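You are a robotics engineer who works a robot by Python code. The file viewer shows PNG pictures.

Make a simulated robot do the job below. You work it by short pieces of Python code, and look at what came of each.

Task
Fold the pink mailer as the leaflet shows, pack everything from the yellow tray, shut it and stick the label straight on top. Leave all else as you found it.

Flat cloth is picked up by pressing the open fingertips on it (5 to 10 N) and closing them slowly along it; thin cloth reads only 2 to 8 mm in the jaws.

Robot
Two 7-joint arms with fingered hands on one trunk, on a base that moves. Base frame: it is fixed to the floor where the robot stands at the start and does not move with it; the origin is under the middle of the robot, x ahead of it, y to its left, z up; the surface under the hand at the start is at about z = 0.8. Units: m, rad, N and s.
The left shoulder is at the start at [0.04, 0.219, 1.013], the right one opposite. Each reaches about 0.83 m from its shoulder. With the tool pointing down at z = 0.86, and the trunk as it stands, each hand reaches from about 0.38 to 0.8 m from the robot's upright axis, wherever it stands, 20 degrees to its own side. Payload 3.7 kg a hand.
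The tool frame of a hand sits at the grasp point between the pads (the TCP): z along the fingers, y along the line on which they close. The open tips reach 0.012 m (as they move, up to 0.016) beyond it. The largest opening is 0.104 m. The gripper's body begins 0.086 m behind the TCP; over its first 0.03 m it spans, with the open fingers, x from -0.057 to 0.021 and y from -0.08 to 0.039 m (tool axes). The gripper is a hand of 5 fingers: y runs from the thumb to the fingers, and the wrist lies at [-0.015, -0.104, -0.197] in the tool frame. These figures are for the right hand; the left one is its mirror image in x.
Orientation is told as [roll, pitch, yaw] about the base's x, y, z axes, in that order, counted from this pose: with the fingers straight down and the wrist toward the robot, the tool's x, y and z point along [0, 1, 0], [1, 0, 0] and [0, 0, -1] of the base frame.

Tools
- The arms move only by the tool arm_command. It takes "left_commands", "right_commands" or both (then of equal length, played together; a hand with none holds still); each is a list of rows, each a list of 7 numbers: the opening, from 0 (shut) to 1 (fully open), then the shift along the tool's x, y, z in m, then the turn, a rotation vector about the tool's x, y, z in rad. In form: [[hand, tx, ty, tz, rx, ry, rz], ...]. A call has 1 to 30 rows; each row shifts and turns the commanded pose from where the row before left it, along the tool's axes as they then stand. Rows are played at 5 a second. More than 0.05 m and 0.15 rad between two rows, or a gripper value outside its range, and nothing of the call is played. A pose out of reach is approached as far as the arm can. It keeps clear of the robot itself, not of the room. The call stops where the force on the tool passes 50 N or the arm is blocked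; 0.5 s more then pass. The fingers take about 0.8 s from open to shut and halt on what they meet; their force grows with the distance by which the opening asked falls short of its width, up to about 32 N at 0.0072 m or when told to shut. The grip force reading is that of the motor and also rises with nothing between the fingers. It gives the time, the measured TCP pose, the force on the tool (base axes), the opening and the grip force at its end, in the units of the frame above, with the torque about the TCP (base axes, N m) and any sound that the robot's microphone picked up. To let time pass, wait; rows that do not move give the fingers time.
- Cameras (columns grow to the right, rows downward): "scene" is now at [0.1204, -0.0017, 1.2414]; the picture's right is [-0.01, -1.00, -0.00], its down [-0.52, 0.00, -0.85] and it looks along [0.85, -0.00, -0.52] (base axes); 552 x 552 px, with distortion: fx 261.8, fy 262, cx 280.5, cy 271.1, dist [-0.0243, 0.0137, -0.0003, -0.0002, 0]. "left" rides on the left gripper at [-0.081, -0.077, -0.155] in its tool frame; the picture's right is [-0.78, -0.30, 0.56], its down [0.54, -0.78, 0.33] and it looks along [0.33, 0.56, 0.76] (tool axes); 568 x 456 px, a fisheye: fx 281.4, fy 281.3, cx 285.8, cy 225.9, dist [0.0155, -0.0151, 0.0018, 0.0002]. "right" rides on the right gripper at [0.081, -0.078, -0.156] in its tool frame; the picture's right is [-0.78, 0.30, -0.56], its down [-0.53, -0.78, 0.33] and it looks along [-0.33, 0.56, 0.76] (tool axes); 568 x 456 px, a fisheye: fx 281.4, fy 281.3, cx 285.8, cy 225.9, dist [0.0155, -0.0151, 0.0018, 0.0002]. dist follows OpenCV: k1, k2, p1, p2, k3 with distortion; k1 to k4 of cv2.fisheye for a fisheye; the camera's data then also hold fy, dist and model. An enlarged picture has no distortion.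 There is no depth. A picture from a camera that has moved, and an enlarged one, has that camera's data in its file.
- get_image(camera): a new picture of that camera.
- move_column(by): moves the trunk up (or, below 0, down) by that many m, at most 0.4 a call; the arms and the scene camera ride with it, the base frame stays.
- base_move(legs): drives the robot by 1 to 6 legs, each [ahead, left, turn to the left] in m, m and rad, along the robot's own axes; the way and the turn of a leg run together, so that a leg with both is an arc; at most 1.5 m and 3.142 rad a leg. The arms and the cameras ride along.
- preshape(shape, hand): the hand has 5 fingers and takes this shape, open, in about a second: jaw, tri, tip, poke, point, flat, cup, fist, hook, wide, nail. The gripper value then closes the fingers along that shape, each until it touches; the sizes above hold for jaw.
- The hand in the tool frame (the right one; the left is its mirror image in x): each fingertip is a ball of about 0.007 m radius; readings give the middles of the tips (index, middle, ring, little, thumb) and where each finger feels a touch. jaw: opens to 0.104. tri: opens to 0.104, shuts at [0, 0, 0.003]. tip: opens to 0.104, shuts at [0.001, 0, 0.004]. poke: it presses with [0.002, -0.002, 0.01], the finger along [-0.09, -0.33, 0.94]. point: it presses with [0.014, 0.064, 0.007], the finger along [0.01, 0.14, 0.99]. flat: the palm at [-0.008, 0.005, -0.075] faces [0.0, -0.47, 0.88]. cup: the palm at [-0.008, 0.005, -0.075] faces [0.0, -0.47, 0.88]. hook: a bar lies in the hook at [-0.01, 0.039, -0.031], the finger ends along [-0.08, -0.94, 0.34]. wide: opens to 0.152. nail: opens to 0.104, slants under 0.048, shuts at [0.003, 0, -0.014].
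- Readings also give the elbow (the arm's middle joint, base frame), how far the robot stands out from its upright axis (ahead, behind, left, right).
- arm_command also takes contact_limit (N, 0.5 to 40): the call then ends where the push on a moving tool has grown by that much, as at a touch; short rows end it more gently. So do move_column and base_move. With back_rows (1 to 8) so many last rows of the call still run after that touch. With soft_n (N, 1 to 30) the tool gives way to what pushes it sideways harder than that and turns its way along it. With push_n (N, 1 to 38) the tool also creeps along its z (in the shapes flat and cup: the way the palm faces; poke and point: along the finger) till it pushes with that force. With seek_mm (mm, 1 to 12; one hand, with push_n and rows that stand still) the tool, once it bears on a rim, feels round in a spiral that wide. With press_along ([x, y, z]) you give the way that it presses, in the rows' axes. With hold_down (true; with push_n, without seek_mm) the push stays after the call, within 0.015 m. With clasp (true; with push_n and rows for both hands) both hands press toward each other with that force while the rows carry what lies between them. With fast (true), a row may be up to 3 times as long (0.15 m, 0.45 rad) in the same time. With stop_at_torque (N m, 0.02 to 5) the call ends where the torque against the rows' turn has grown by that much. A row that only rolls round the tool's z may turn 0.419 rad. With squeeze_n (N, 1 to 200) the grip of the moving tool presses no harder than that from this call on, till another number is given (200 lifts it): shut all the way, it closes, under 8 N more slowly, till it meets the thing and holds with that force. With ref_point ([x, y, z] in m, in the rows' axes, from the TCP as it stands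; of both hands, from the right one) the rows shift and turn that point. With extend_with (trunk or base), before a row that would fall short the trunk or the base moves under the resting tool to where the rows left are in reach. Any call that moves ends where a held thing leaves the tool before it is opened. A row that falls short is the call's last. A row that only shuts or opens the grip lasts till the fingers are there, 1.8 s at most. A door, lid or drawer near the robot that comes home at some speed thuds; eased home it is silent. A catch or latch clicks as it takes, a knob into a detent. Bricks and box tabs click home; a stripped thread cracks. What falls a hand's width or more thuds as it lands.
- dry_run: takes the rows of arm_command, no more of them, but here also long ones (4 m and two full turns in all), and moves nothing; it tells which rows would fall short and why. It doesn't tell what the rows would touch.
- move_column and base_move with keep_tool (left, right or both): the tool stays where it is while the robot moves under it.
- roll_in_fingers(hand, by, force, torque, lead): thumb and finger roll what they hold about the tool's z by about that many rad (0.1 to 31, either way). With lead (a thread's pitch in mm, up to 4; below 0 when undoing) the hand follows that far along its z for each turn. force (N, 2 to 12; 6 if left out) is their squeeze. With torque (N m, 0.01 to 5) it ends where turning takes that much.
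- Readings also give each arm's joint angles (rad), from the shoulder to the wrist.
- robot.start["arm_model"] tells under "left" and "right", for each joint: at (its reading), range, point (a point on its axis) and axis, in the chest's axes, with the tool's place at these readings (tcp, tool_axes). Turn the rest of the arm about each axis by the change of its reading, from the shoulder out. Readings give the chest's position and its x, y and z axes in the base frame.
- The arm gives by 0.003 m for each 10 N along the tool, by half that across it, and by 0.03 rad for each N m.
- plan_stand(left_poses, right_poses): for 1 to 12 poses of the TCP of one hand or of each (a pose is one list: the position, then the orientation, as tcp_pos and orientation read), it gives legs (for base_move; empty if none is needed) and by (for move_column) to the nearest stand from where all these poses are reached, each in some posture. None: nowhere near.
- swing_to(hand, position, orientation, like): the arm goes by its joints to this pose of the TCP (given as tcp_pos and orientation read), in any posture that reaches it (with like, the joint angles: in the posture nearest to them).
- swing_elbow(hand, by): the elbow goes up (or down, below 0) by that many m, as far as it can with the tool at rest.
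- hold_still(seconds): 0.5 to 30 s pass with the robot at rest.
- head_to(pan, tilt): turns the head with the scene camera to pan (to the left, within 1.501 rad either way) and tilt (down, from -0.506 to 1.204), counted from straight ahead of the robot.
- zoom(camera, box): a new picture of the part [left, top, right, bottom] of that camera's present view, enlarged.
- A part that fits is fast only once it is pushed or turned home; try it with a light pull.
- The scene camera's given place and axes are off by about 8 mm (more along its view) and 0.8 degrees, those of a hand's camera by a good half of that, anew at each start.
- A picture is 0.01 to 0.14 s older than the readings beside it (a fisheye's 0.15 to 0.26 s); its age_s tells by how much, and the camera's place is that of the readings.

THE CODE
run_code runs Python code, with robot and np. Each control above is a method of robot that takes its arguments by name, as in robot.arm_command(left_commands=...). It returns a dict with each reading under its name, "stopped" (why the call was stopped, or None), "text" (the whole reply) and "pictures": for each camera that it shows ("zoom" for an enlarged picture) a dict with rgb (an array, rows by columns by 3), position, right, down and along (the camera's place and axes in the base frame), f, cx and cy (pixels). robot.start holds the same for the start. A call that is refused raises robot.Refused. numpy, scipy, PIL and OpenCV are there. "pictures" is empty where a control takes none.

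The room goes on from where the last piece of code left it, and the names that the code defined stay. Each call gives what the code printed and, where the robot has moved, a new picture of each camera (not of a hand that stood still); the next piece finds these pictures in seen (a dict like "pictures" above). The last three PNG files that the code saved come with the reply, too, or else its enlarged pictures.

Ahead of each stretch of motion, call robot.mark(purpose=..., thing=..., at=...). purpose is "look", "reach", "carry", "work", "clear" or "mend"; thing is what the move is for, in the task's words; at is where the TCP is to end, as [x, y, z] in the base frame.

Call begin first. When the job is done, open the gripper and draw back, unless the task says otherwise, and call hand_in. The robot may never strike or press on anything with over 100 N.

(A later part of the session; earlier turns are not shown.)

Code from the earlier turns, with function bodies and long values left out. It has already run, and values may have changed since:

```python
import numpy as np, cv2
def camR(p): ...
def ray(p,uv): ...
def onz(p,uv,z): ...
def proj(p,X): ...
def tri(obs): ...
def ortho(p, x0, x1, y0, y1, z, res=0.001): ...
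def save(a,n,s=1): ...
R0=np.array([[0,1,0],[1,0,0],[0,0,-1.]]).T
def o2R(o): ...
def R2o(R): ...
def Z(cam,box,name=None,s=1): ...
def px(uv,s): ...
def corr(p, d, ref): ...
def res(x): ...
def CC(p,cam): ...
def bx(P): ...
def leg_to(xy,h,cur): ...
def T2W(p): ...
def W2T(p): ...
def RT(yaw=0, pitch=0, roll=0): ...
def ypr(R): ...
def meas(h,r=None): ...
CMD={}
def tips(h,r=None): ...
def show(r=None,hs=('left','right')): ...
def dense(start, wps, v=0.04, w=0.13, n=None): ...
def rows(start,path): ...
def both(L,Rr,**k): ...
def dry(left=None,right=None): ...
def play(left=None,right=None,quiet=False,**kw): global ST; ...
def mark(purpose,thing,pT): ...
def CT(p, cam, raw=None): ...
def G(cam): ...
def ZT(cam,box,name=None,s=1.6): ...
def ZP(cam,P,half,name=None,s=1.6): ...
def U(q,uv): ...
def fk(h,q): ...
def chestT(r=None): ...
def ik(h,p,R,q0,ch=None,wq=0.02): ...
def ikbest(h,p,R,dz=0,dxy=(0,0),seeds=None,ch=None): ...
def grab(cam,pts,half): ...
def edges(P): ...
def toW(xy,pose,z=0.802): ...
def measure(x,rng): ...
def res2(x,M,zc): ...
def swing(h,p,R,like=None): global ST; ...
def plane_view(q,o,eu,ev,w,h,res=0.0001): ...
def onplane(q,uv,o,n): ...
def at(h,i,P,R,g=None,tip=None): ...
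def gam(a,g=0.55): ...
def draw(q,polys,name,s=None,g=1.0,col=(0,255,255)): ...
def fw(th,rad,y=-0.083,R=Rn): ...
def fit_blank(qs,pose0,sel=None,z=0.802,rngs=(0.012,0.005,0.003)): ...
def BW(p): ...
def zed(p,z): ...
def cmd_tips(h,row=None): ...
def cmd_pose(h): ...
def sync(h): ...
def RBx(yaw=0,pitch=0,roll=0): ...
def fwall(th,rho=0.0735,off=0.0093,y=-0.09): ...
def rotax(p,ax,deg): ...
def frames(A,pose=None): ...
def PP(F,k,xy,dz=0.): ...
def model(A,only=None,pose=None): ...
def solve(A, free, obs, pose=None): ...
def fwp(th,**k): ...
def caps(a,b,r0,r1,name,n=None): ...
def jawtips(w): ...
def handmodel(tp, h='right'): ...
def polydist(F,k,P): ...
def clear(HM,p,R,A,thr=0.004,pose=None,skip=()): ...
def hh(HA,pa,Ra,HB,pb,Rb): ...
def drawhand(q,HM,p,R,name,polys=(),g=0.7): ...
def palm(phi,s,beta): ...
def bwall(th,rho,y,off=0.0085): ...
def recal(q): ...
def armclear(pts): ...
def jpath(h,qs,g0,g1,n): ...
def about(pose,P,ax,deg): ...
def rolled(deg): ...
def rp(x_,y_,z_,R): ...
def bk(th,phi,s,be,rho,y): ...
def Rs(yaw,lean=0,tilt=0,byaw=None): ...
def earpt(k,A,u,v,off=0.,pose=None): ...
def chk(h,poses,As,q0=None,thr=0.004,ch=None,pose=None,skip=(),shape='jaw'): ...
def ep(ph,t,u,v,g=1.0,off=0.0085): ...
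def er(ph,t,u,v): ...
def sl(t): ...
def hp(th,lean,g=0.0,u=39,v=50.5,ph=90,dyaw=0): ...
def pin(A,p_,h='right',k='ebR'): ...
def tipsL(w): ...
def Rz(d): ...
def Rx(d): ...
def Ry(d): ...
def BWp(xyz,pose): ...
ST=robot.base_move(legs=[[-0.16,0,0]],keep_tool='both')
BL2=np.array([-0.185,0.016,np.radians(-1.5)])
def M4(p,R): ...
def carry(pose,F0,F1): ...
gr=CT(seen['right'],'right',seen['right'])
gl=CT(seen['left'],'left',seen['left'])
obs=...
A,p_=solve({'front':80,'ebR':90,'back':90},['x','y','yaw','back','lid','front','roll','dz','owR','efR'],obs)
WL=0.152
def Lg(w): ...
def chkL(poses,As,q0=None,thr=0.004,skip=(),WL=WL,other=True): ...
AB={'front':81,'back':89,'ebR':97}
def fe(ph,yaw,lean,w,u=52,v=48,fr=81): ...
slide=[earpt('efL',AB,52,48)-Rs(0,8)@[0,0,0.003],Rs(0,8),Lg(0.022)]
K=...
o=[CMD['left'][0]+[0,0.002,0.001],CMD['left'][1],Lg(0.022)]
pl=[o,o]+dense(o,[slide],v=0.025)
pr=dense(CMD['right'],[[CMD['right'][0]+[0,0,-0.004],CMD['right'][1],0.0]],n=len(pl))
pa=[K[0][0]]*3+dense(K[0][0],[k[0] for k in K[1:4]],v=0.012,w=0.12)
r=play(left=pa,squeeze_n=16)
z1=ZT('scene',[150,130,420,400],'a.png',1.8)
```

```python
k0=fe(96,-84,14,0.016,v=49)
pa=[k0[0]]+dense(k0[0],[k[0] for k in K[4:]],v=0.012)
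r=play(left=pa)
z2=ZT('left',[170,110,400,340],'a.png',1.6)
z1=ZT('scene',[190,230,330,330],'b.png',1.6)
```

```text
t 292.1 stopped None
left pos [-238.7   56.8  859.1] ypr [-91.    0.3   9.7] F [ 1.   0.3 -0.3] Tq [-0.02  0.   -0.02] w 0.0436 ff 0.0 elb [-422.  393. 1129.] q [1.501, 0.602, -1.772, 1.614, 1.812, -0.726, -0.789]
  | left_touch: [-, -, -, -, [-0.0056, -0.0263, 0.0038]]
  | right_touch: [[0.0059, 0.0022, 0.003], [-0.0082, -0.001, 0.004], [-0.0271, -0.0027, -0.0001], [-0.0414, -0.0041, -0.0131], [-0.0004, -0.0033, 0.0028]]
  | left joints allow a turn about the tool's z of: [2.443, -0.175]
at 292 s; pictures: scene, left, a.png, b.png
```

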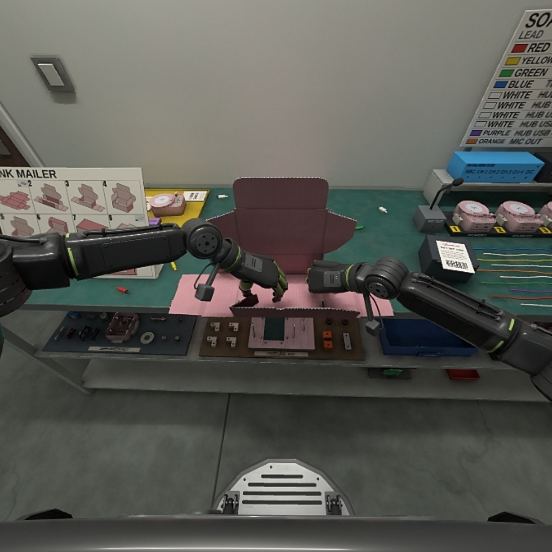

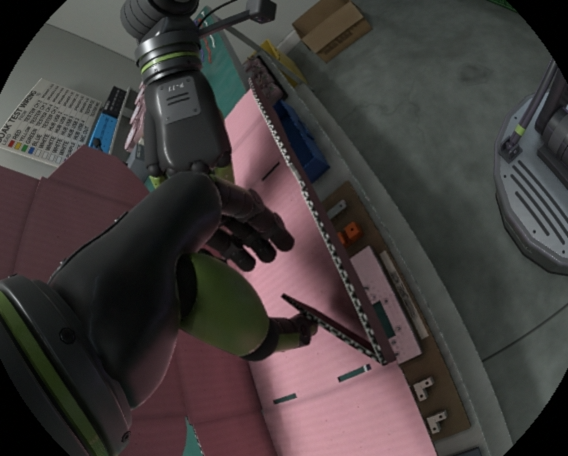

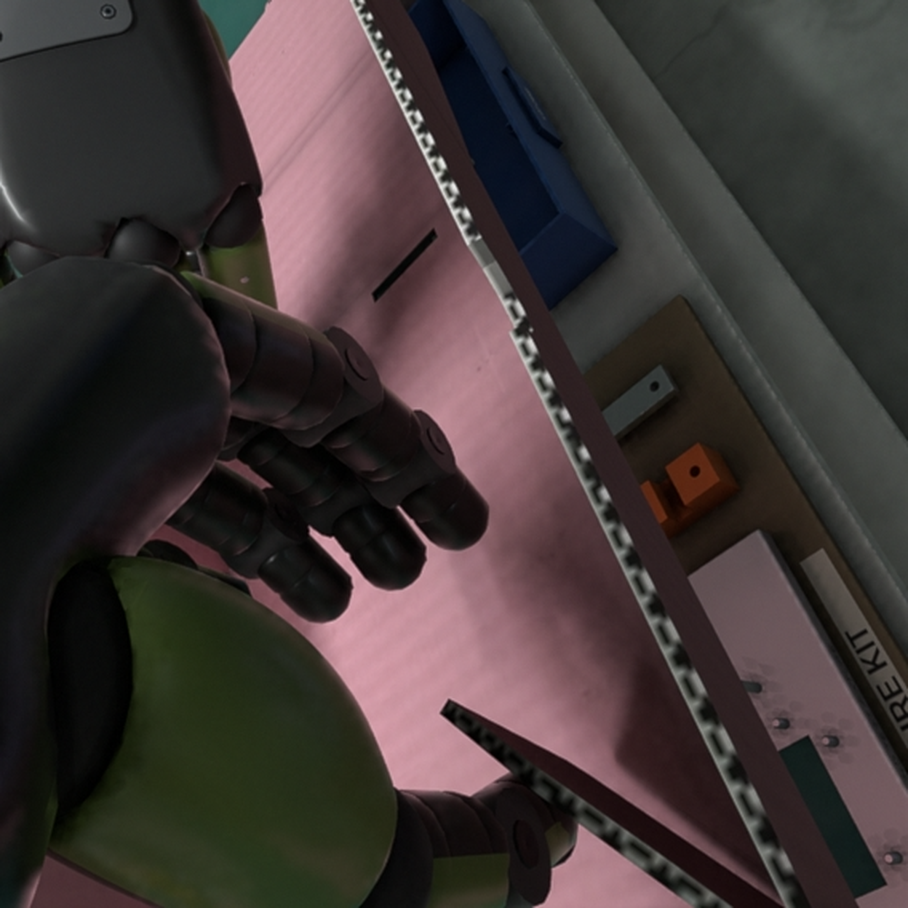

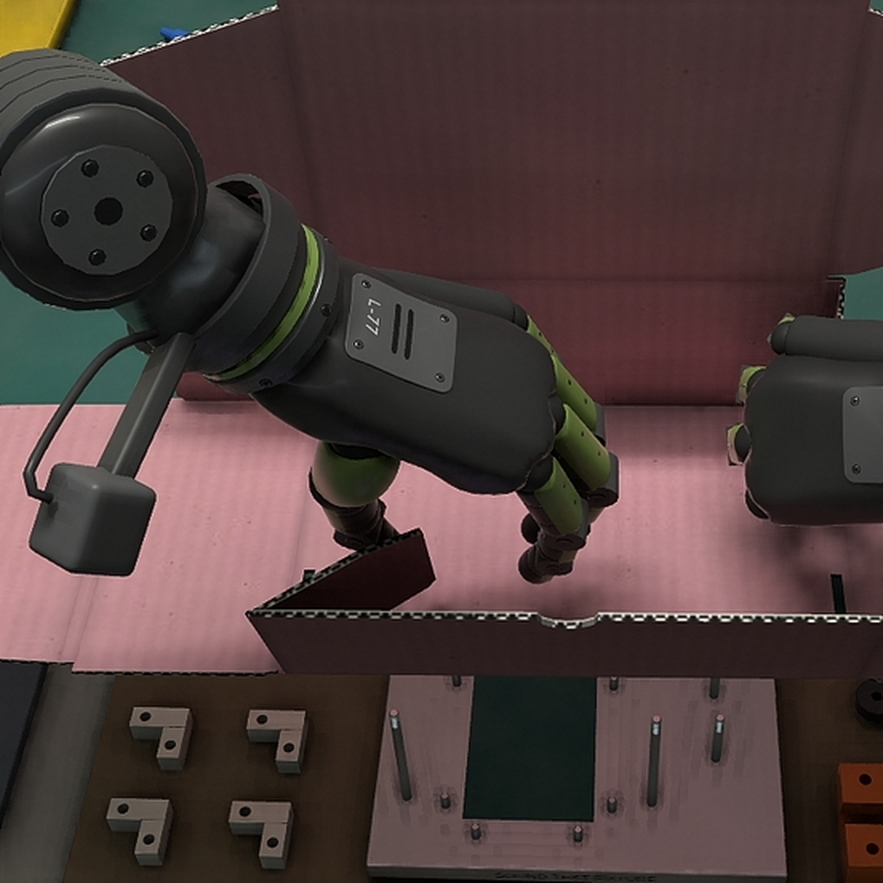

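```python
obs=[(z1,(248,613),'front',(-156.7,115.3)),(z1,(567,624),'front',(-146,0)),(z1,(421,531),'efL',(-138.8,184.4)),(z2,(446,707),'efL',(-138.8,184.4)),(z1,(72,672),'owL',(-75.4,201.5)),(z1,(178,398),'owL',(75.4,201.5)),(z1,(837,575),'base',(-23.6,-111.5)),(z2,(375,295),'base',(-23.6,-111.5)),(z2,(435,234),'base',(-53.7,-111.5)),(z1,(838,278),'back',(157,-115.3)),(z1,(276,5),'lid',(299.5,106.6))]
A,p_=solve({'front':75,'ebR':97,'back':91,'efL':145},['x','y','yaw','back','front','efL'],obs)
BL=p_.copy(); AB={'front':81,'back':A['back'],'ebR':97,'efL':88}
def be(ph,yaw,tilt,w,u=50,v=47,lean=0,fi=0,off=0.0085):
    A=dict(AB,ebL=ph); R=Rz(np.degrees(BL[2]))@Ry(-lean)@Rz(yaw)@Rx(tilt)@R0
    if fi is None: P=earpt('ebL',A,u,v)-R@[0,0,0.003]
    else: P=earpt('ebL',A,u,v,off)-R@tipsL(w)[fi]
    return [P,R,Lg(w) if w>0.002 else 0.0],A
Krel=[fe(135,-90,12,0.045,v=52),fe(108,-88,13,0.04,v=52),fe(82,-80,13,0.035,v=54,u=56)]
k=Krel[-1][0]; up=[k[0]+[0.004,0.018,0.04],Rz(np.degrees(BL[2]))@Ry(-10)@Rx(-10)@Rz(-62)@R0,Lg(0.035)]
g0=be(0,0,-52,0.03,fi=None); pre=[g0[0][0]-g0[0][1]@[0,0,0.04]+[-0.004,0,0],g0[0][1],Lg(0.034)]
mid=[np.array([-0.165,0.195,0.895]),Rz(np.degrees(BL[2]))@Ry(-5)@Rx(-35)@Rz(-25)@R0,Lg(0.035)]
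KB=[be(0,0,-52,0,fi=None),be(28,26,-42,0,fi=None),be(55,48,-30,0,fi=None),be(68,50,-25,0.03,v=42,fi=0),be(100,48,-20,0.045,v=48),be(128,44,-18,0.05,v=52),be(152,40,-18,0.05,v=52)]
chkL([k[0] for k in Krel]+[up,mid,pre,g0[0]]+[k[0] for k in KB],[k[1] for k in Krel]+[AB]*4+[k[1] for k in KB],thr=0.010)
```

```text
{'x': -186.6, 'y': 11.6, 'yaw': -1.2, 'back': 93.5, 'front': 70.2, 'efL': 146.8} res mm [ 0.5  1.2  0.4  0.5  2.8 12.6  1.   0.7  0.3  6.   2.9]
[-226.   67.  862.] q [ 1.49  0.62 -1.76  1.59  1.82 -0.72 -0.85] e0 elb [-424.  398. 1126.] ['efL:thumb3 0(-126,167,-9)'] [] middle1-middle1 52
[-215.   92.  863.] q [ 1.49  0.68 -1.75  1.59  1.83 -0.72 -0.89] e0 elb [-434.  413. 1125.] ['efL:thumb3 0(-126,167,-9)'] [] middle1-middle1 79
[-212.  119.  868.] q [ 1.5   0.76 -1.77  1.65  1.77 -0.65 -0.76] e0 elb [-450.  435. 1130.] ['efL:thumb3 0(-130,169,-9)'] [] middle1-middle1 110
[-208.  137.  908.] q [ 1.51  0.9  -1.73  1.72  1.85 -0.53 -0.55] e0 elb [-481.  467. 1134.] [] [] index1-ring1 147
[-165.  195.  895.] q [ 1.24  1.   -1.52  1.52  2.27 -0.39 -0.42] e0 elb [-514.  486. 1089.] ['wL:index1 5(216,180,14)'] [] index3-ring1 224
[-115.  206.  877.] q [ 1.23  0.86 -1.56  1.22  2.46 -0.46 -0.07] e0 elb [-482.  457. 1077.] [] [] thumb3-middle1 246
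[-112.  175.  853.] q [ 1.2   0.78 -1.57  1.19  2.46 -0.4  -0.08] e0 elb [-470.  440. 1063.] [] [] thumb3-middle1 216
[-112.  175.  853.] q [ 1.2   0.78 -1.57  1.19  2.46 -0.4  -0.08] e0 elb [-470.  440. 1063.] ['ebL:middle3 -2(114,168,-7)'] [] thumb3-middle1 219
[-135.  169.  852.] q [ 1.8   0.62 -2.57  1.66  2.86  0.46  0.25] e16 elb [-431.  406. 1194.] ['ebL:middle3 -1(116,170,-7)'] [] thumb3-middle1 205
[-152.  154.  851.] q [ 1.72  0.63 -2.57  1.77  2.86  0.77  0.31] e95 elb [-430.  408. 1173.] ['efL:thumb2 9(-143,198,-12)', 'ebL:index3 -2(126,156,-7)'] [] cam-palm 167
[-168.  138.  849.] q [ 1.71  0.62 -2.57  1.83  2.86  0.83  0.28] e115 elb [-428.  406. 1170.] ['efL:thumb2 3(-145,180,12)', 'ebL:index3 0(124,157,-9)'] [] cam-palm 142
[-187.  110.  849.] q [ 1.7   0.59 -2.57  1.88  2.86  0.87  0.23] e130 elb [-423.  398. 1169.] ['ebL:index3 0(124,163,-9)'] [] cam-palm 115
[-188.   84.  850.] q [ 1.72  0.53 -2.57  1.84  2.86  0.79  0.23] e133 elb [-414.  381. 1175.] ['efL:little3 2(-112,187,-10)', 'ebL:index3 0(124,167,-9)'] [] cam-palm 98
[-175.   69.  850.] q [ 1.74  0.47 -2.57  1.74  2.86  0.64  0.27] e129 elb [-406.  364. 1183.] ['ebL:index2 -1(138,157,-7)'] [] thumb2-middle1 85
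at 292 s; pictures: none, as the robot has not moved
```

```python
def trace(h,path,q0=None,every=3,ch=None):
    q=np.array(ST[h+'_joint angles'] if q0 is None else q0); st=CMD[h] if q0 is None else path[0]; out=[]
    for i,w in enumerate(path):
        for _ in range(2): q,e,pts=ik(h,w[0],w[1],q,ch=ch)
        out.append(q)
        if i%every==0 or i==len(path)-1 or e>0.002: print(i,np.round(w[0]*1000),q.round(2),'e%.0f'%(e*1000),(pts[3]*1000).round(),armclear(pts))
    return out
p1=dense(CMD['left'],[k[0]+[0.012] for k in Krel]+[up+[0.025],mid,pre,g0[0]+[0.015]])
p2=dense(g0[0],[k[0] for k in KB[1:]],v=0.012,w=0.12)
print(len(p1),len(p2)); qq=trace('left',p1+p2)
print(dry(left=p1+p2))
```

```text
23 17
0 [-229.   63.  861.] [ 1.49  0.61 -1.76  1.59  1.82 -0.72 -0.84] e0 [-422.  396. 1126.] []
3 [-215.   94.  863.] [ 1.49  0.68 -1.75  1.59  1.83 -0.71 -0.88] e0 [-435.  415. 1125.] []
6 [-211.  125.  877.] [ 1.5   0.8  -1.75  1.66  1.8  -0.62 -0.71] e0 [-459.  445. 1130.] []
9 [-205.  144.  908.] [ 1.48  0.93 -1.71  1.7   1.9  -0.51 -0.52] e0 [-488.  472. 1129.] []
12 [-186.  176.  902.] [ 1.35  0.99 -1.61  1.61  2.13 -0.44 -0.5 ] e0 [-507.  485. 1108.] []
15 [-161.  197.  894.] [ 1.25  0.99 -1.55  1.5   2.31 -0.39 -0.4 ] e0 [-511.  484. 1091.] []
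18 [-123.  205.  883.] [ 1.25  0.89 -1.56  1.27  2.45 -0.45 -0.19] e0 [-487.  463. 1082.] []
21 [-112.  191.  863.] [ 1.22  0.82 -1.58  1.2   2.49 -0.43 -0.1 ] e0 [-475.  448. 1071.] ['arm-leaflet 40']
24 [-123.  173.  852.] [ 1.61  0.77 -2.23  1.48  2.65  0.09  0.14] e0 [-452.  439. 1147.] []
26 [-134.  170.  852.] [ 1.81  0.62 -2.57  1.65  2.86  0.43  0.24] e11 [-431.  405. 1196.] []
27 [-138.  167.  852.] [ 1.79  0.62 -2.57  1.68  2.86  0.51  0.26] e31 [-431.  407. 1191.] []
28 [-142.  164.  852.] [ 1.77  0.63 -2.57  1.71  2.86  0.59  0.28] e52 [-431.  407. 1185.] []
29 [-146.  160.  851.] [ 1.75  0.63 -2.57  1.74  2.86  0.67  0.3 ] e73 [-430.  407. 1180.] []
30 [-151.  155.  851.] [ 1.72  0.63 -2.57  1.77  2.86  0.76  0.31] e94 [-430.  408. 1174.] []
31 [-159.  147.  850.] [ 1.72  0.63 -2.57  1.8   2.86  0.79  0.3 ] e104 [-429.  407. 1172.] []
32 [-167.  139.  849.] [ 1.71  0.62 -2.57  1.83  2.86  0.83  0.28] e114 [-428.  406. 1170.] []
33 [-175.  130.  849.] [ 1.7   0.62 -2.57  1.85  2.86  0.85  0.26] e120 [-427.  405. 1169.] []
34 [-183.  120.  849.] [ 1.7   0.61 -2.57  1.88  2.86  0.87  0.24] e125 [-426.  403. 1169.] []
35 [-187.  110.  849.] [ 1.7   0.59 -2.57  1.88  2.86  0.87  0.23] e130 [-423.  398. 1169.] []
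36 [-187.   99.  849.] [ 1.71  0.57 -2.57  1.87  2.86  0.84  0.23] e132 [-419.  391. 1171.] []
37 [-188.   87.  850.] [ 1.72  0.54 -2.57  1.85  2.86  0.8   0.23] e133 [-415.  383. 1174.] []
38 [-185.   78.  850.] [ 1.73  0.51 -2.57  1.81  2.86  0.74  0.24] e132 [-411.  375. 1178.] []
39 [-175.   69.  850.] [ 1.74  0.47 -2.57  1.74  2.86  0.64  0.27] e129 [-406.  364. 1183.] []
left hand would fall short: row 20, 21, 22, 23, 24, 25, 26, 27, 28, 29, 30 (row 20: joint 3, 5 at its end (1 is at the shoulder); short by 0.004 m and 0.07 rad; another posture of the arm reaches the last pose; with extend_with the robot looks for a place from which the rows are in reach)
left fingertips at the last pose, as now bent (base frame): [[0.526, 0.019, 0.848], [0.522, 0.034, 0.843], [0.516, 0.05, 0.842], [0.511, 0.068, 0.848], [0.469, 0.004, 0.847]]
at 292 s; pictures: scene
```

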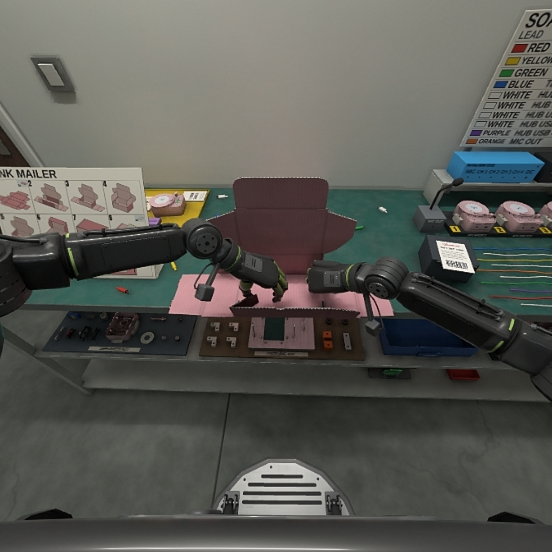

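```python
AB['back']=92
k=Krel[-1][0]; up=[k[0]+[0.004,0.02,0.04],Rz(np.degrees(BL[2]))@Ry(-8)@Rx(-3)@Rz(-58)@R0,Lg(0.035)]
g0=be(0,0,-30,0.03,u=44,v=49,fi=None); pre=[g0[0][0]+[-0.003,0.038,0.012],g0[0][1],Lg(0.034)]
mid=[np.array([-0.172,0.205,0.888]),Rz(np.degrees(BL[2]))@Ry(-3)@Rx(-18)@Rz(-22)@R0,Lg(0.035)]
KB=[be(0,0,-30,0,u=44,v=49,fi=None),be(26,22,-22,0,u=44,v=49,fi=None),be(50,38,-12,0,u=44,v=49,fi=None),be(64,36,-8,0.016,u=48,v=44,fi=0),be(98,32,-5,0.02,u=54,v=48,lean=-3),be(128,28,-3,0.035,u=56,v=52,lean=3),be(151,24,-3,0.04,u=56,v=52,lean=8)]
p1=dense(CMD['left'],[k[0]+[0.012] for k in Krel]+[up+[0.025],mid,pre,g0[0]+[0.015]])
p2=dense(g0[0],[k[0] for k in KB[1:]],v=0.012,w=0.12)
print(len(p1),len(p2)); qq=trace('left',p1+p2)
print(dry(left=p1+p2))
_=chkL([up,mid,pre,g0[0]]+[k[0] for k in KB],[AB]*4+[k[1] for k in KB],thr=0.010)
```

```text
21 15
0 [-229.   64.  861.] [ 1.49  0.61 -1.76  1.59  1.82 -0.72 -0.84] e0 [-423.  396. 1126.] []
3 [-215.   95.  863.] [ 1.49  0.69 -1.75  1.59  1.83 -0.71 -0.88] e0 [-436.  416. 1125.] []
6 [-211.  125.  878.] [ 1.53  0.79 -1.78  1.68  1.74 -0.62 -0.61] e0 [-456.  442. 1137.] []
9 [-206.  147.  907.] [ 1.6   0.88 -1.81  1.75  1.59 -0.57 -0.12] e0 [-476.  463. 1152.] []
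12 [-187.  190.  897.] [ 1.56  0.97 -1.82  1.7   1.56 -0.48  0.16] e0 [-497.  481. 1143.] []
15 [-150.  210.  878.] [ 1.5   0.92 -1.82  1.54  1.58 -0.43  0.45] e0 [-487.  472. 1131.] []
18 [-112.  210.  856.] [ 1.44  0.81 -1.8   1.33  1.69 -0.43  0.59] e0 [-463.  447. 1115.] []
21 [-117.  175.  847.] [ 1.43  0.76 -1.79  1.44  1.16 -0.5   1.2 ] e0 [-452.  435. 1112.] []
24 [-134.  170.  847.] [ 1.4   0.72 -1.72  1.63  0.72 -0.94  1.78] e0 [-445.  424. 1104.] []
27 [-153.  156.  847.] [ 1.43  0.55 -1.74  1.62  0.75 -1.34  1.96] e0 [-415.  380. 1109.] []
30 [-175.  132.  856.] [ 1.47  0.49 -1.74  1.64  0.84 -1.42  1.87] e0 [-405.  362. 1119.] []
33 [-183.   99.  857.] [ 1.47  0.42 -1.77  1.68  0.77 -1.45  1.9 ] e0 [-396.  341. 1118.] []
35 [-173.   80.  855.] [ 1.46  0.39 -1.81  1.68  0.64 -1.41  1.93] e0 [-394.  332. 1113.] []
every row is in reach
left fingertips at the last pose, as now bent (base frame): [[0.532, 0.021, 0.855], [0.532, 0.038, 0.853], [0.53, 0.054, 0.856], [0.53, 0.071, 0.866], [0.473, 0.022, 0.848]]
[-208.  139.  908.] q [ 1.59  0.86 -1.78  1.75  1.6  -0.61 -0.21] e0 elb [-470.  458. 1150.] [] [] index1-ring1 144
[-172.  205.  888.] q [ 1.49  0.98 -1.78  1.66  1.49 -0.46  0.38] e0 elb [-500.  483. 1132.] [] [] index3-middle1 231
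[-113.  214.  860.] q [ 1.41  0.83 -1.74  1.34  1.66 -0.47  0.59] e0 elb [-467.  451. 1111.] [] [] thumb3-middle1 254
[-110.  176.  848.] q [ 1.41  0.75 -1.77  1.34  1.52 -0.43  0.77] e0 elb [-450.  432. 1107.] [] [] thumb3-middle1 218
[-110.  176.  848.] q [ 1.41  0.75 -1.77  1.34  1.52 -0.43  0.77] e0 elb [-450.  432. 1107.] ['ebL:middle3 -1(112,173,-7)'] [] index3-middle1 221
[-132.  171.  847.] q [ 1.34  0.74 -1.64  1.62  0.72 -0.91  1.7 ] e0 elb [-452.  429. 1091.] ['ebL:index3 -1(120,158,-7)', 'wL:palm 5(205,191,12)'] [] cam-palm 187
[-149.  158.  847.] q [ 1.38  0.57 -1.67  1.62  0.71 -1.35  1.94] e0 elb [-419.  383. 1095.] ['ebL:index3 -2(119,157,-6)', 'wL:index1 4(190,167,14)'] [] cam-palm 136
[-163.  150.  850.] q [ 1.4   0.54 -1.68  1.64  0.74 -1.41  1.9 ] e0 elb [-414.  376. 1101.] ['efL:thumb2 -3(-135,191,-3)', 'ebL:index3 0(122,159,-9)'] [] cam-palm 122
[-178.  125.  857.] q [ 1.43  0.47 -1.68  1.63  0.83 -1.47  1.81] e0 elb [-404.  357. 1108.] ['efL:thumb3 6(-118,187,14)', 'ebL:index3 0(128,163,-9)'] [] cam-palm 103
[-183.   96.  857.] q [ 1.42  0.42 -1.71  1.68  0.72 -1.48  1.87] e0 elb [-398.  341. 1104.] ['ebL:index2 -3(150,154,-6)'] [] cam-palm 84
[-173.   80.  855.] q [ 1.41  0.4  -1.74  1.68  0.61 -1.43  1.89] e0 elb [-396.  335. 1100.] ['lid:index1 9(170,81,18)', 'ebL:index2 -7(151,158,-2)'] [] cam-palm 74
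at 292 s; pictures: scene
```

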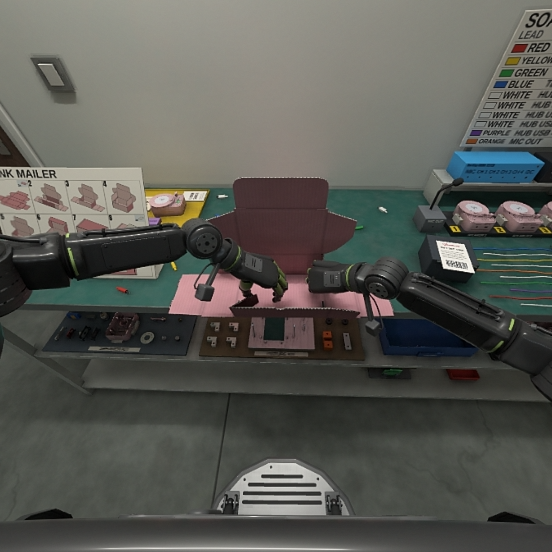

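```python
def touch(w,A,k,h='left',WLx=WL,target=0.0):
    # shift the pose along the panel's outer normal till the hand just touches it
    F=frames(A); n=-F[k][:3,2]; HM=handmodel(jawtips(WLx*w[2]+0.001),h); p=w[0].copy()
    for _ in range(6):
        P=p+HM[0]@w[1].T; d,Q=polydist(F,k,P); m=(Q[:,2]<0.002); d=np.where(m,d-HM[1],1); p=p+n*(target-d.min())
    return [p,w[1],w[2]]
KB=[be(0,0,-30,0,u=44,v=49,fi=None),be(26,24,-28,0,u=44,v=49,fi=None,lean=4),be(52,48,-18,0,u=44,v=49,fi=None,lean=11),be(78,66,-8,0,u=44,v=49,fi=None,lean=18),
be(90,66,-6,0.016,u=48,v=45,lean=19),be(110,64,-3,0.035,u=52,v=50,lean=20),be(132,58,0,0.04,u=54,v=53,lean=20),be(151,52,0,0.04,u=54,v=55,lean=20)]
KB=KB[:4]+[(touch(k[0],k[1],'ebL'),k[1]) for k in KB[4:]]
p2=dense(g0[0],[k[0] for k in KB[1:]],v=0.012,w=0.12)
print(len(p1),len(p2)); qq=trace('left',p1+p2,every=6)
print(dry(left=p1+p2))
_=chkL([k[0] for k in KB],[k[1] for k in KB],thr=0.014,q0=qq[len(p1)])
```

```text
21 17
0 [-229.   64.  861.] [ 1.49  0.61 -1.76  1.59  1.82 -0.72 -0.84] e0 [-423.  396. 1126.] []
6 [-211.  125.  878.] [ 1.53  0.79 -1.78  1.68  1.74 -0.62 -0.61] e0 [-456.  442. 1137.] []
12 [-187.  190.  897.] [ 1.56  0.97 -1.82  1.7   1.56 -0.48  0.16] e0 [-497.  481. 1143.] []
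18 [-112.  210.  856.] [ 1.44  0.81 -1.8   1.33  1.69 -0.43  0.59] e0 [-463.  447. 1115.] []
24 [-135.  170.  847.] [ 1.21  0.79 -1.56  1.7   0.48 -0.9   1.91] e0 [-469.  441. 1067.] []
30 [-159.  139.  846.] [ 1.16  0.4  -1.5   1.62  0.35 -1.77  2.41] e0 [-417.  335. 1032.] []
36 [-176.   74.  850.] [ 1.2   0.21 -1.55  1.53  0.4  -1.87  2.3 ] e0 [-399.  277. 1038.] []
37 [-168.   65.  850.] [ 1.22  0.2  -1.57  1.51  0.39 -1.81  2.24] e0 [-397.  273. 1042.] []
every row is in reach
left fingertips at the last pose, as now bent (base frame): [[0.529, 0.02, 0.853], [0.522, 0.034, 0.849], [0.513, 0.048, 0.848], [0.503, 0.064, 0.856], [0.478, -0.008, 0.84]]
[-110.  176.  848.] q [ 1.34  0.76 -1.66  1.34  1.46 -0.49  0.76] e0 elb [-455.  433. 1093.] ['ebL:middle3 -1(112,173,-7)'] [] index3-middle1 221
[-133.  171.  847.] q [ 1.09  0.79 -1.38  1.68  0.51 -0.89  1.75] e0 elb [-480.  441. 1045.] ['ebL:index3 -1(121,159,-7)'] [] cam-palm 200
[-151.  157.  846.] q [ 1.06  0.59 -1.39  1.75  0.25 -1.48  2.14] e0 elb [-451.  390. 1020.] ['efL:thumb2 5(-140,195,-11)', 'ebL:index3 -2(121,158,-7)'] [] cam-palm 139
[-160.  137.  846.] q [ 1.06  0.37 -1.36  1.61  0.24 -1.83  2.32] e0 elb [-426.  326. 1005.] ['efL:thumb2 13(-141,193,21)', 'ebL:index3 -3(121,157,-6)'] [] cam-palm 105
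[-169.  123.  846.] q [ 1.06  0.33 -1.37  1.6   0.24 -1.87  2.33] e0 elb [-423.  314. 1004.] ['ebL:index3 -0(122,160,-8)'] [] cam-palm 93
[-178.   98.  849.] q [ 1.07  0.26 -1.38  1.58  0.25 -1.93  2.3 ] e0 elb [-417.  292. 1005.] ['efL:ring3 -2(-105,190,-4)', 'ebL:index3 0(126,165,-8)'] [] cam-palm 74
[-177.   78.  850.] q [ 1.1   0.21 -1.42  1.54  0.27 -1.91  2.21] e0 elb [-410.  276. 1012.] ['efL:little3 -8(-126,182,1)', 'ebL:index3 0(128,168,-9)'] [] cam-palm 58
[-168.   65.  850.] q [ 1.13  0.19 -1.45  1.51  0.27 -1.85  2.15] e0 elb [-407.  271. 1017.] ['efL:little2 5(-144,196,5)', 'ebL:index3 0(128,170,-9)'] [] cam-palm 48
at 292 s; pictures: scene
```

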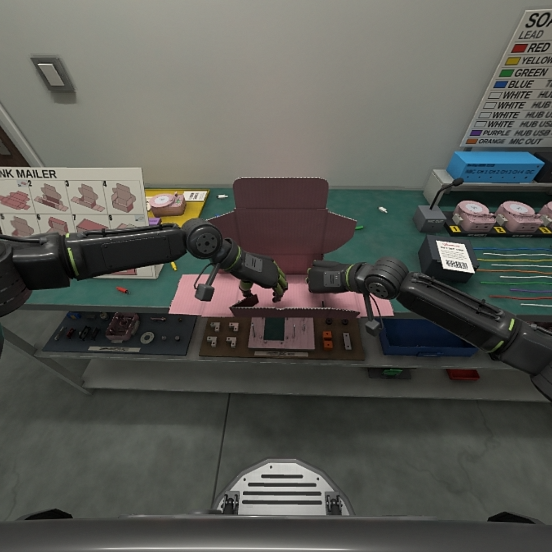

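```python
KB=KB[:3]+[be(74,62,-9,0,u=44,v=49,fi=None,lean=16)]+[be(88,58,-6,0.016,u=49,v=45,lean=16),be(110,44,-3,0.024,u=54,v=48,lean=14),be(132,34,0,0.035,u=56,v=52,lean=13),be(151,30,0,0.04,u=56,v=55,lean=14)]
KB=KB[:4]+[(touch(k[0],k[1],'ebL'),k[1]) for k in KB[4:]]
p2=dense(g0[0],[k[0] for k in KB[1:]],v=0.012,w=0.12)
print(dry(left=p1+p2))
_=chkL([k[0] for k in KB],[k[1] for k in KB],thr=0.012,q0=qq[len(p1)])
for w in p2[8:]: print(clear(handmodel(jawtips(WL*w[2]+0.001),'left'),w[0],w[1],AB,0.008,None,('ebL',)))
```

```text
every row is in reach
left fingertips at the last pose, as now bent (base frame): [[0.527, 0.023, 0.855], [0.525, 0.039, 0.853], [0.521, 0.055, 0.855], [0.518, 0.072, 0.865], [0.469, 0.018, 0.843]]
[-110.  176.  848.] q [ 1.34  0.76 -1.66  1.34  1.46 -0.49  0.76] e0 elb [-455.  433. 1093.] ['ebL:middle3 -1(112,173,-7)'] [] index3-middle1 221
[-133.  171.  847.] q [ 1.09  0.79 -1.38  1.68  0.51 -0.89  1.75] e0 elb [-480.  441. 1045.] ['ebL:index3 -1(121,159,-7)'] [] cam-palm 200
[-151.  157.  846.] q [ 1.06  0.59 -1.39  1.75  0.25 -1.48  2.14] e0 elb [-451.  390. 1020.] ['efL:thumb2 5(-140,195,-11)', 'ebL:index3 -2(121,158,-7)'] [] cam-palm 139
[-159.  140.  846.] q [ 1.07  0.4  -1.37  1.63  0.26 -1.78  2.27] e0 elb [-428.  336. 1009.] ['efL:thumb2 8(-141,193,16)', 'ebL:index3 -3(121,157,-6)'] [] cam-palm 108
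[-170.  127.  847.] q [ 1.08  0.38 -1.39  1.65  0.28 -1.81  2.21] e0 elb [-424.  329. 1013.] ['ebL:index3 -0(123,160,-8)'] [] cam-palm 93
[-178.  109.  852.] q [ 1.13  0.39 -1.44  1.7   0.33 -1.75  2.02] e0 elb [-419.  333. 1026.] ['efL:ring3 12(-110,199,-14)', 'ebL:index3 0(128,163,-9)'] [] cam-palm 79
[-182.   91.  853.] q [ 1.17  0.37 -1.48  1.7   0.36 -1.7   1.87] e0 elb [-412.  326. 1035.] ['efL:little3 9(-127,198,-11)', 'ebL:index2 0(152,157,-9)'] [] cam-palm 66
[-177.   77.  853.] q [ 1.18  0.35 -1.5   1.68  0.34 -1.66  1.84] e0 elb [-410.  320. 1036.] ['ebL:index2 -0(152,162,-8)'] [] cam-palm 59
['efL:thumb2 3(-141,193,9)']
[]
[]
[]
[]
[]
[]
[]
at 292 s; pictures: scene
```

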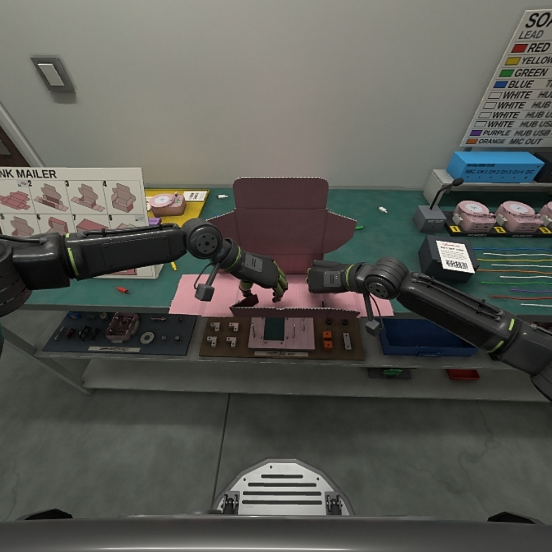

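```python
ST=robot.hold_still(seconds=4)
p1=dense(CMD['left'],[k[0]+[0.012] for k in Krel]+[up+[0.025],mid,pre])
mark('reach','left back ear of the pink mailer',g0[0][0])
r=play(left=p1); show(hs=['right'])
z1=ZT('scene',[150,150,410,380],'a.png',1.8)
```

```text
t 300.3 stopped None
left pos [-113.5  213.5  859. ] ypr [ -1.1   0.3 -29.9] F [0.2 0.5 0.3] Tq [-0.   -0.02  0.02] w 0.0342 ff 0.1 elb [-468.  448. 1120.] q [1.449, 0.827, -1.803, 1.349, 1.686, -0.44, 0.599]
  | right_touch: [[0.0062, 0.0014, 0.0034], [-0.0087, -0.0009, 0.0027], [-0.0267, -0.0036, 0.0001], [-0.0418, -0.005, -0.0131], [-0.0002, -0.0027, 0.0019]]
  | left joints allow a turn about the tool's z of: [0.0, -1.92]
t 300.3 stopped None
right pos [-172.8  -91.3  834.9] ypr [ 89.5   2.3 -42.9] F [-0.3  0.4  3.7] Tq [-0.09 -0.08  0.04] w 0.0 ff 28.1 elb [-495. -408. 1005.] q [0.89, 0.737, -1.159, 1.744, 0.956, -0.663, -0.88]
  | right_touch: [[0.0062, 0.0014, 0.0034], [-0.0087, -0.0009, 0.0027], [-0.0267, -0.0036, 0.0001], [-0.0418, -0.005, -0.0131], [-0.0002, -0.0027, 0.0019]]
  | left joints allow a turn about the tool's z of: [0.0, -1.92]
at 300 s; pictures: scene, left, a.png
```

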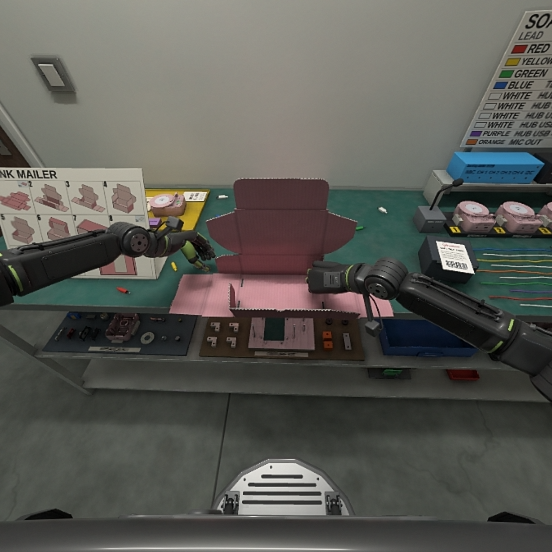

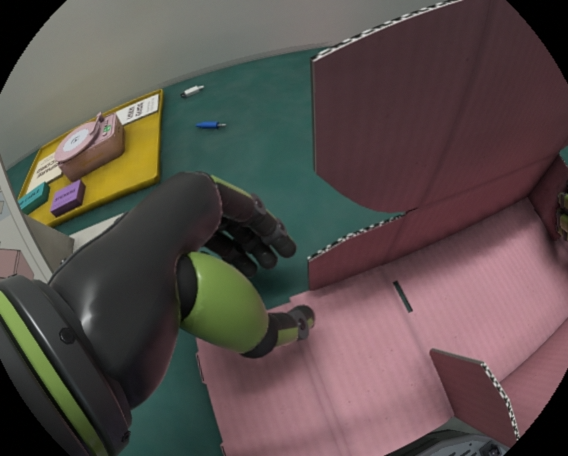

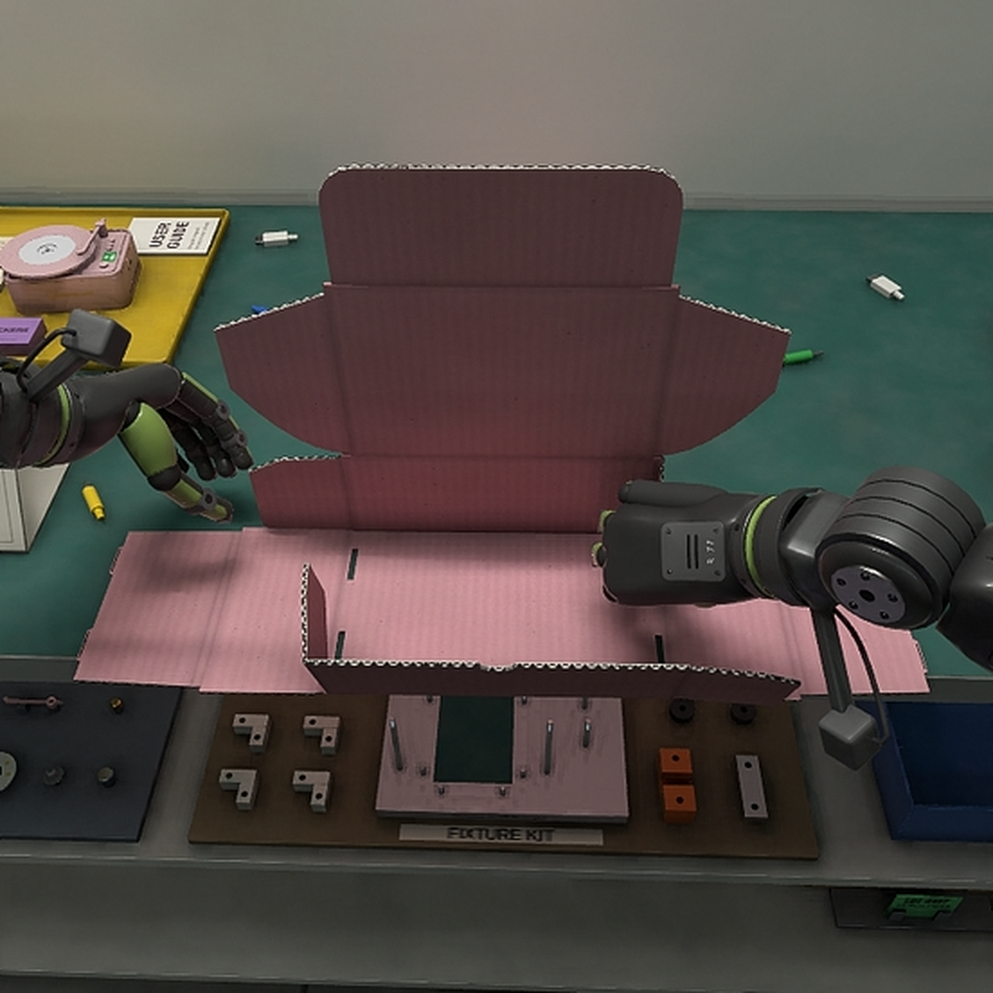

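```python
gl=G('left'); gl['s']=1
z2=ZT('left',[280,170,540,450],'b.png',1.6)
obs=[(z1,(790,333),'wR',(268.4,-180.5)),(z1,(215,329),'wL',(268.4,180.5)),(z1,(250,470),'ebL',(138.8,184.4)),(z1,(340,455),'back',(157,115.3)),(z1,(662,457),'back',(157,-115.3)),
(z1,(129,532),'iwL',(69.9,288.6)),(z1,(75,681),'iwL',(-69.9,288.6)),(z1,(200,691),'owL',(-75.4,201.5)),(z1,(929,691),'iwR',(-69.9,-288.6)),(z1,(800,683),'efR',(-138.8,-184.4)),(z1,(497,670),'front',(-146,0)),(z1,(304,660),'front',(-156.7,115.3)),(z1,(307,566),'efL',(-138.8,184.4)),
(z1,(355,549),'base',(53.7,111.5)),(z1,(351,579),'base',(23.6,111.5)),(z1,(659,635),'base',(-23.6,-111.5)),
(gl,(312,59),'wL',(268.4,180.5)),(gl,(308,259),'ebL',(138.8,184.4)),(gl,(395,282),'base',(53.7,111.5)),(gl,(410,311),'base',(23.6,111.5)),(gl,(484,365),'efL',(-138.8,184.4)),(gl,(520,438),'front',(-156.7,115.3))]
A,p_=solve({'front':70,'ebR':97,'back':91,'efL':88},['x','y','yaw','back','lid','front','efL','ebL','wL'],obs)
draw(z1,model(A,pose=p_),'a.png'); draw(z2,model(A,pose=p_),'b.png',g=0.7); print(pin(A,p_))
```

```text
{'x': -184.1, 'y': 12.6, 'yaw': -0.9, 'back': 93.3, 'lid': -1.2, 'front': 69.0, 'efL': 84.2, 'ebL': -1.4, 'wL': 0.2} res mm [ 1.2  0.7  0.8  1.   2.5  2.7  0.4  1.3  1.4  6.   2.4  0.7  3.6  1.4
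  0.8  1.   1.1  1.3  2.1  2.8  1.8 12.9]
[ 35.1 -58.2   4.5]
at 300 s; pictures: a.png, b.png
```

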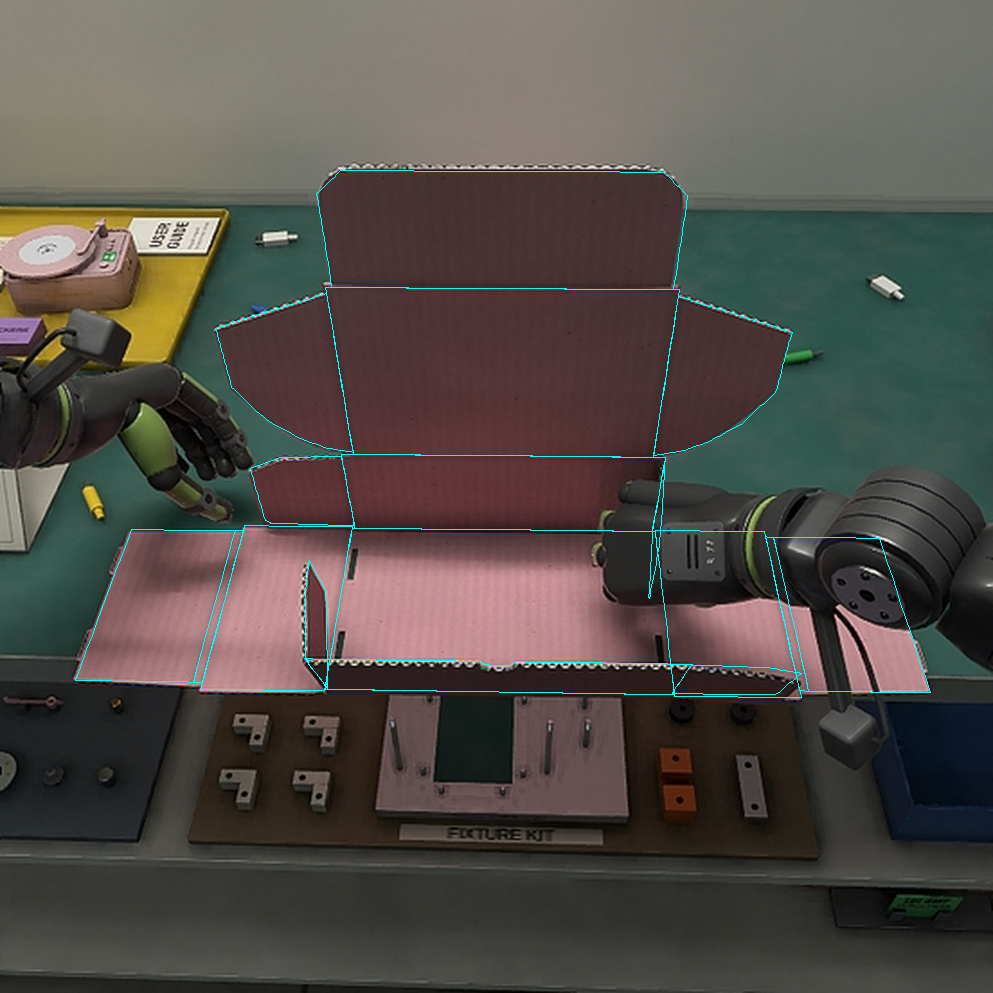

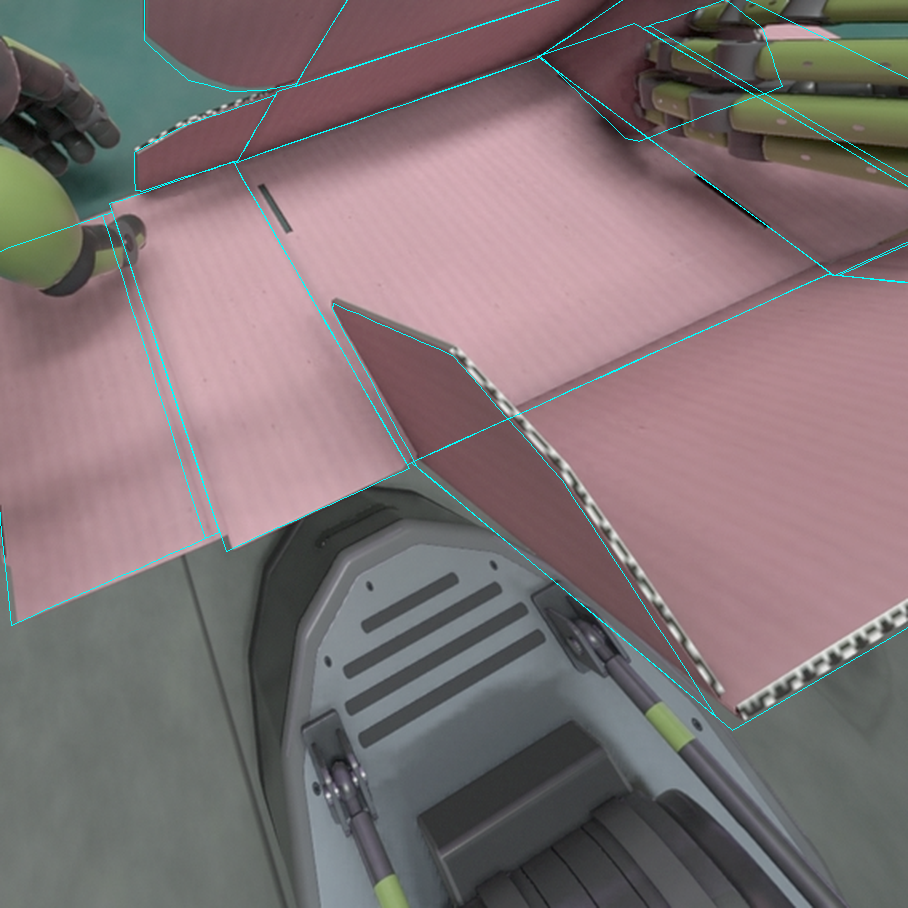

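```python
BL=p_.copy(); AB={'front':69,'back':92.5,'ebR':95,'efL':84}
g0=be(0,0,-30,0.02,u=44,v=49,fi=None)
KB=[be(0,0,-30,0,u=44,v=49,fi=None),be(26,24,-28,0,u=44,v=49,fi=None,lean=4),be(52,48,-18,0,u=44,v=49,fi=None,lean=11),be(74,62,-9,0,u=44,v=49,fi=None,lean=16),
be(88,58,-6,0.016,u=49,v=45,lean=16),be(110,44,-3,0.024,u=54,v=48,lean=14),be(132,34,0,0.035,u=56,v=52,lean=13),be(151,30,0,0.04,u=56,v=55,lean=14)]
KB=KB[:4]+[(touch(k[0],k[1],'ebL'),k[1]) for k in KB[4:]]
_=chkL([k[0] for k in KB],[k[1] for k in KB],thr=0.008)
pl=dense(CMD['left'],[g0[0]],v=0.012)
pr=dense(CMD['right'],[[CMD['right'][0]+[0,0,-0.003],CMD['right'][1],0.0]],n=len(pl))
r=play(pl,pr,quiet=True)
mark('work','left back ear of the pink mailer',KB[-1][0][0])
pa=[KB[0][0]]*3+dense(KB[0][0],[k[0] for k in KB[1:4]],v=0.012,w=0.12)
r=play(left=pa,squeeze_n=14); show(hs=['right'])
```

```text
[-109.  177.  848.] q [ 1.45  0.74 -1.84  1.34  1.54 -0.4   0.79] e0 elb [-447.  431. 1117.] ['ebL:middle3 -1(112,173,-7)'] [] index3-middle1 223
[-131.  172.  847.] q [ 1.19  0.79 -1.52  1.68  0.5  -0.85  1.84] e0 elb [-471.  443. 1065.] ['ebL:index3 -1(121,159,-7)'] [] cam-palm 200
[-149.  158.  846.] q [ 1.15  0.59 -1.51  1.74  0.3  -1.46  2.23] e0 elb [-441.  392. 1042.] ['efL:thumb1 7(-141,203,-6)', 'ebL:index3 -2(121,158,-7)'] [] cam-palm 139
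[-158.  141.  846.] q [ 1.15  0.41 -1.48  1.62  0.34 -1.75  2.35] e0 elb [-418.  339. 1031.] ['ebL:index3 -3(121,157,-6)'] [] cam-palm 108
[-168.  128.  847.] q [ 1.16  0.38 -1.5   1.64  0.37 -1.78  2.29] e0 elb [-414.  332. 1035.] ['ebL:index3 -0(123,160,-8)'] [] cam-palm 93
[-177.  110.  852.] q [ 1.21  0.39 -1.55  1.69  0.41 -1.72  2.1 ] e0 elb [-410.  335. 1048.] ['ebL:index3 0(128,163,-9)'] [] cam-palm 78
[-180.   92.  853.] q [ 1.25  0.36 -1.59  1.68  0.44 -1.67  1.96] e0 elb [-404.  327. 1057.] ['ebL:index2 0(152,157,-9)'] [] cam-palm 66
[-176.   78.  852.] q [ 1.26  0.34 -1.61  1.67  0.41 -1.63  1.93] e0 elb [-401.  320. 1058.] ['ebL:index2 -0(152,162,-8)'] [] cam-palm 58
t 305.3 stopped None
left pos [-156.8  142.9  846.6] ypr [ 62.7  -7.8 -23.5] F [-0.3  2.5 -0.9] Tq [ 0.02 -0.05  0.07] w 0.0 ff 14.1 elb [-409.  340. 1056.] q [1.244, 0.415, -1.604, 1.632, 0.44, -1.731, 2.442]
  | left_touch: [[-0.0076, 0.0047, 0.0038], [0.0102, 0.0009, 0.0021], -, -, [-0.0002, -0.0001, 0.0024]]
  | right_touch: [[0.0073, 0.0018, 0.0029], [-0.0122, -0.0016, 0.0048], [-0.0275, -0.0036, -0.0004], [-0.0424, -0.0054, -0.0126], [0.0015, -0.0029, 0.0019]]
  | left joints allow a turn about the tool's z of: [6.283, -1.047]
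t 305.3 stopped None
right pos [-172.5  -92.6  836.4] ypr [ 89.5   2.3 -43.2] F [-0.6  0.1  7.6] Tq [-0.07 -0.05  0.04] w 0.0 ff 27.9 elb [-498. -408. 1003.] q [0.892, 0.737, -1.157, 1.744, 0.956, -0.663, -0.88]
  | left_touch: [[-0.0076, 0.0047, 0.0038], [0.0102, 0.0009, 0.0021], -, -, [-0.0002, -0.0001, 0.0024]]
  | right_touch: [[0.0073, 0.0018, 0.0029], [-0.0122, -0.0016, 0.0048], [-0.0275, -0.0036, -0.0004], [-0.0424, -0.0054, -0.0126], [0.0015, -0.0029, 0.0019]]
  | left joints allow a turn about the tool's z of: [6.283, -1.047]
at 305 s; pictures: scene, left
```

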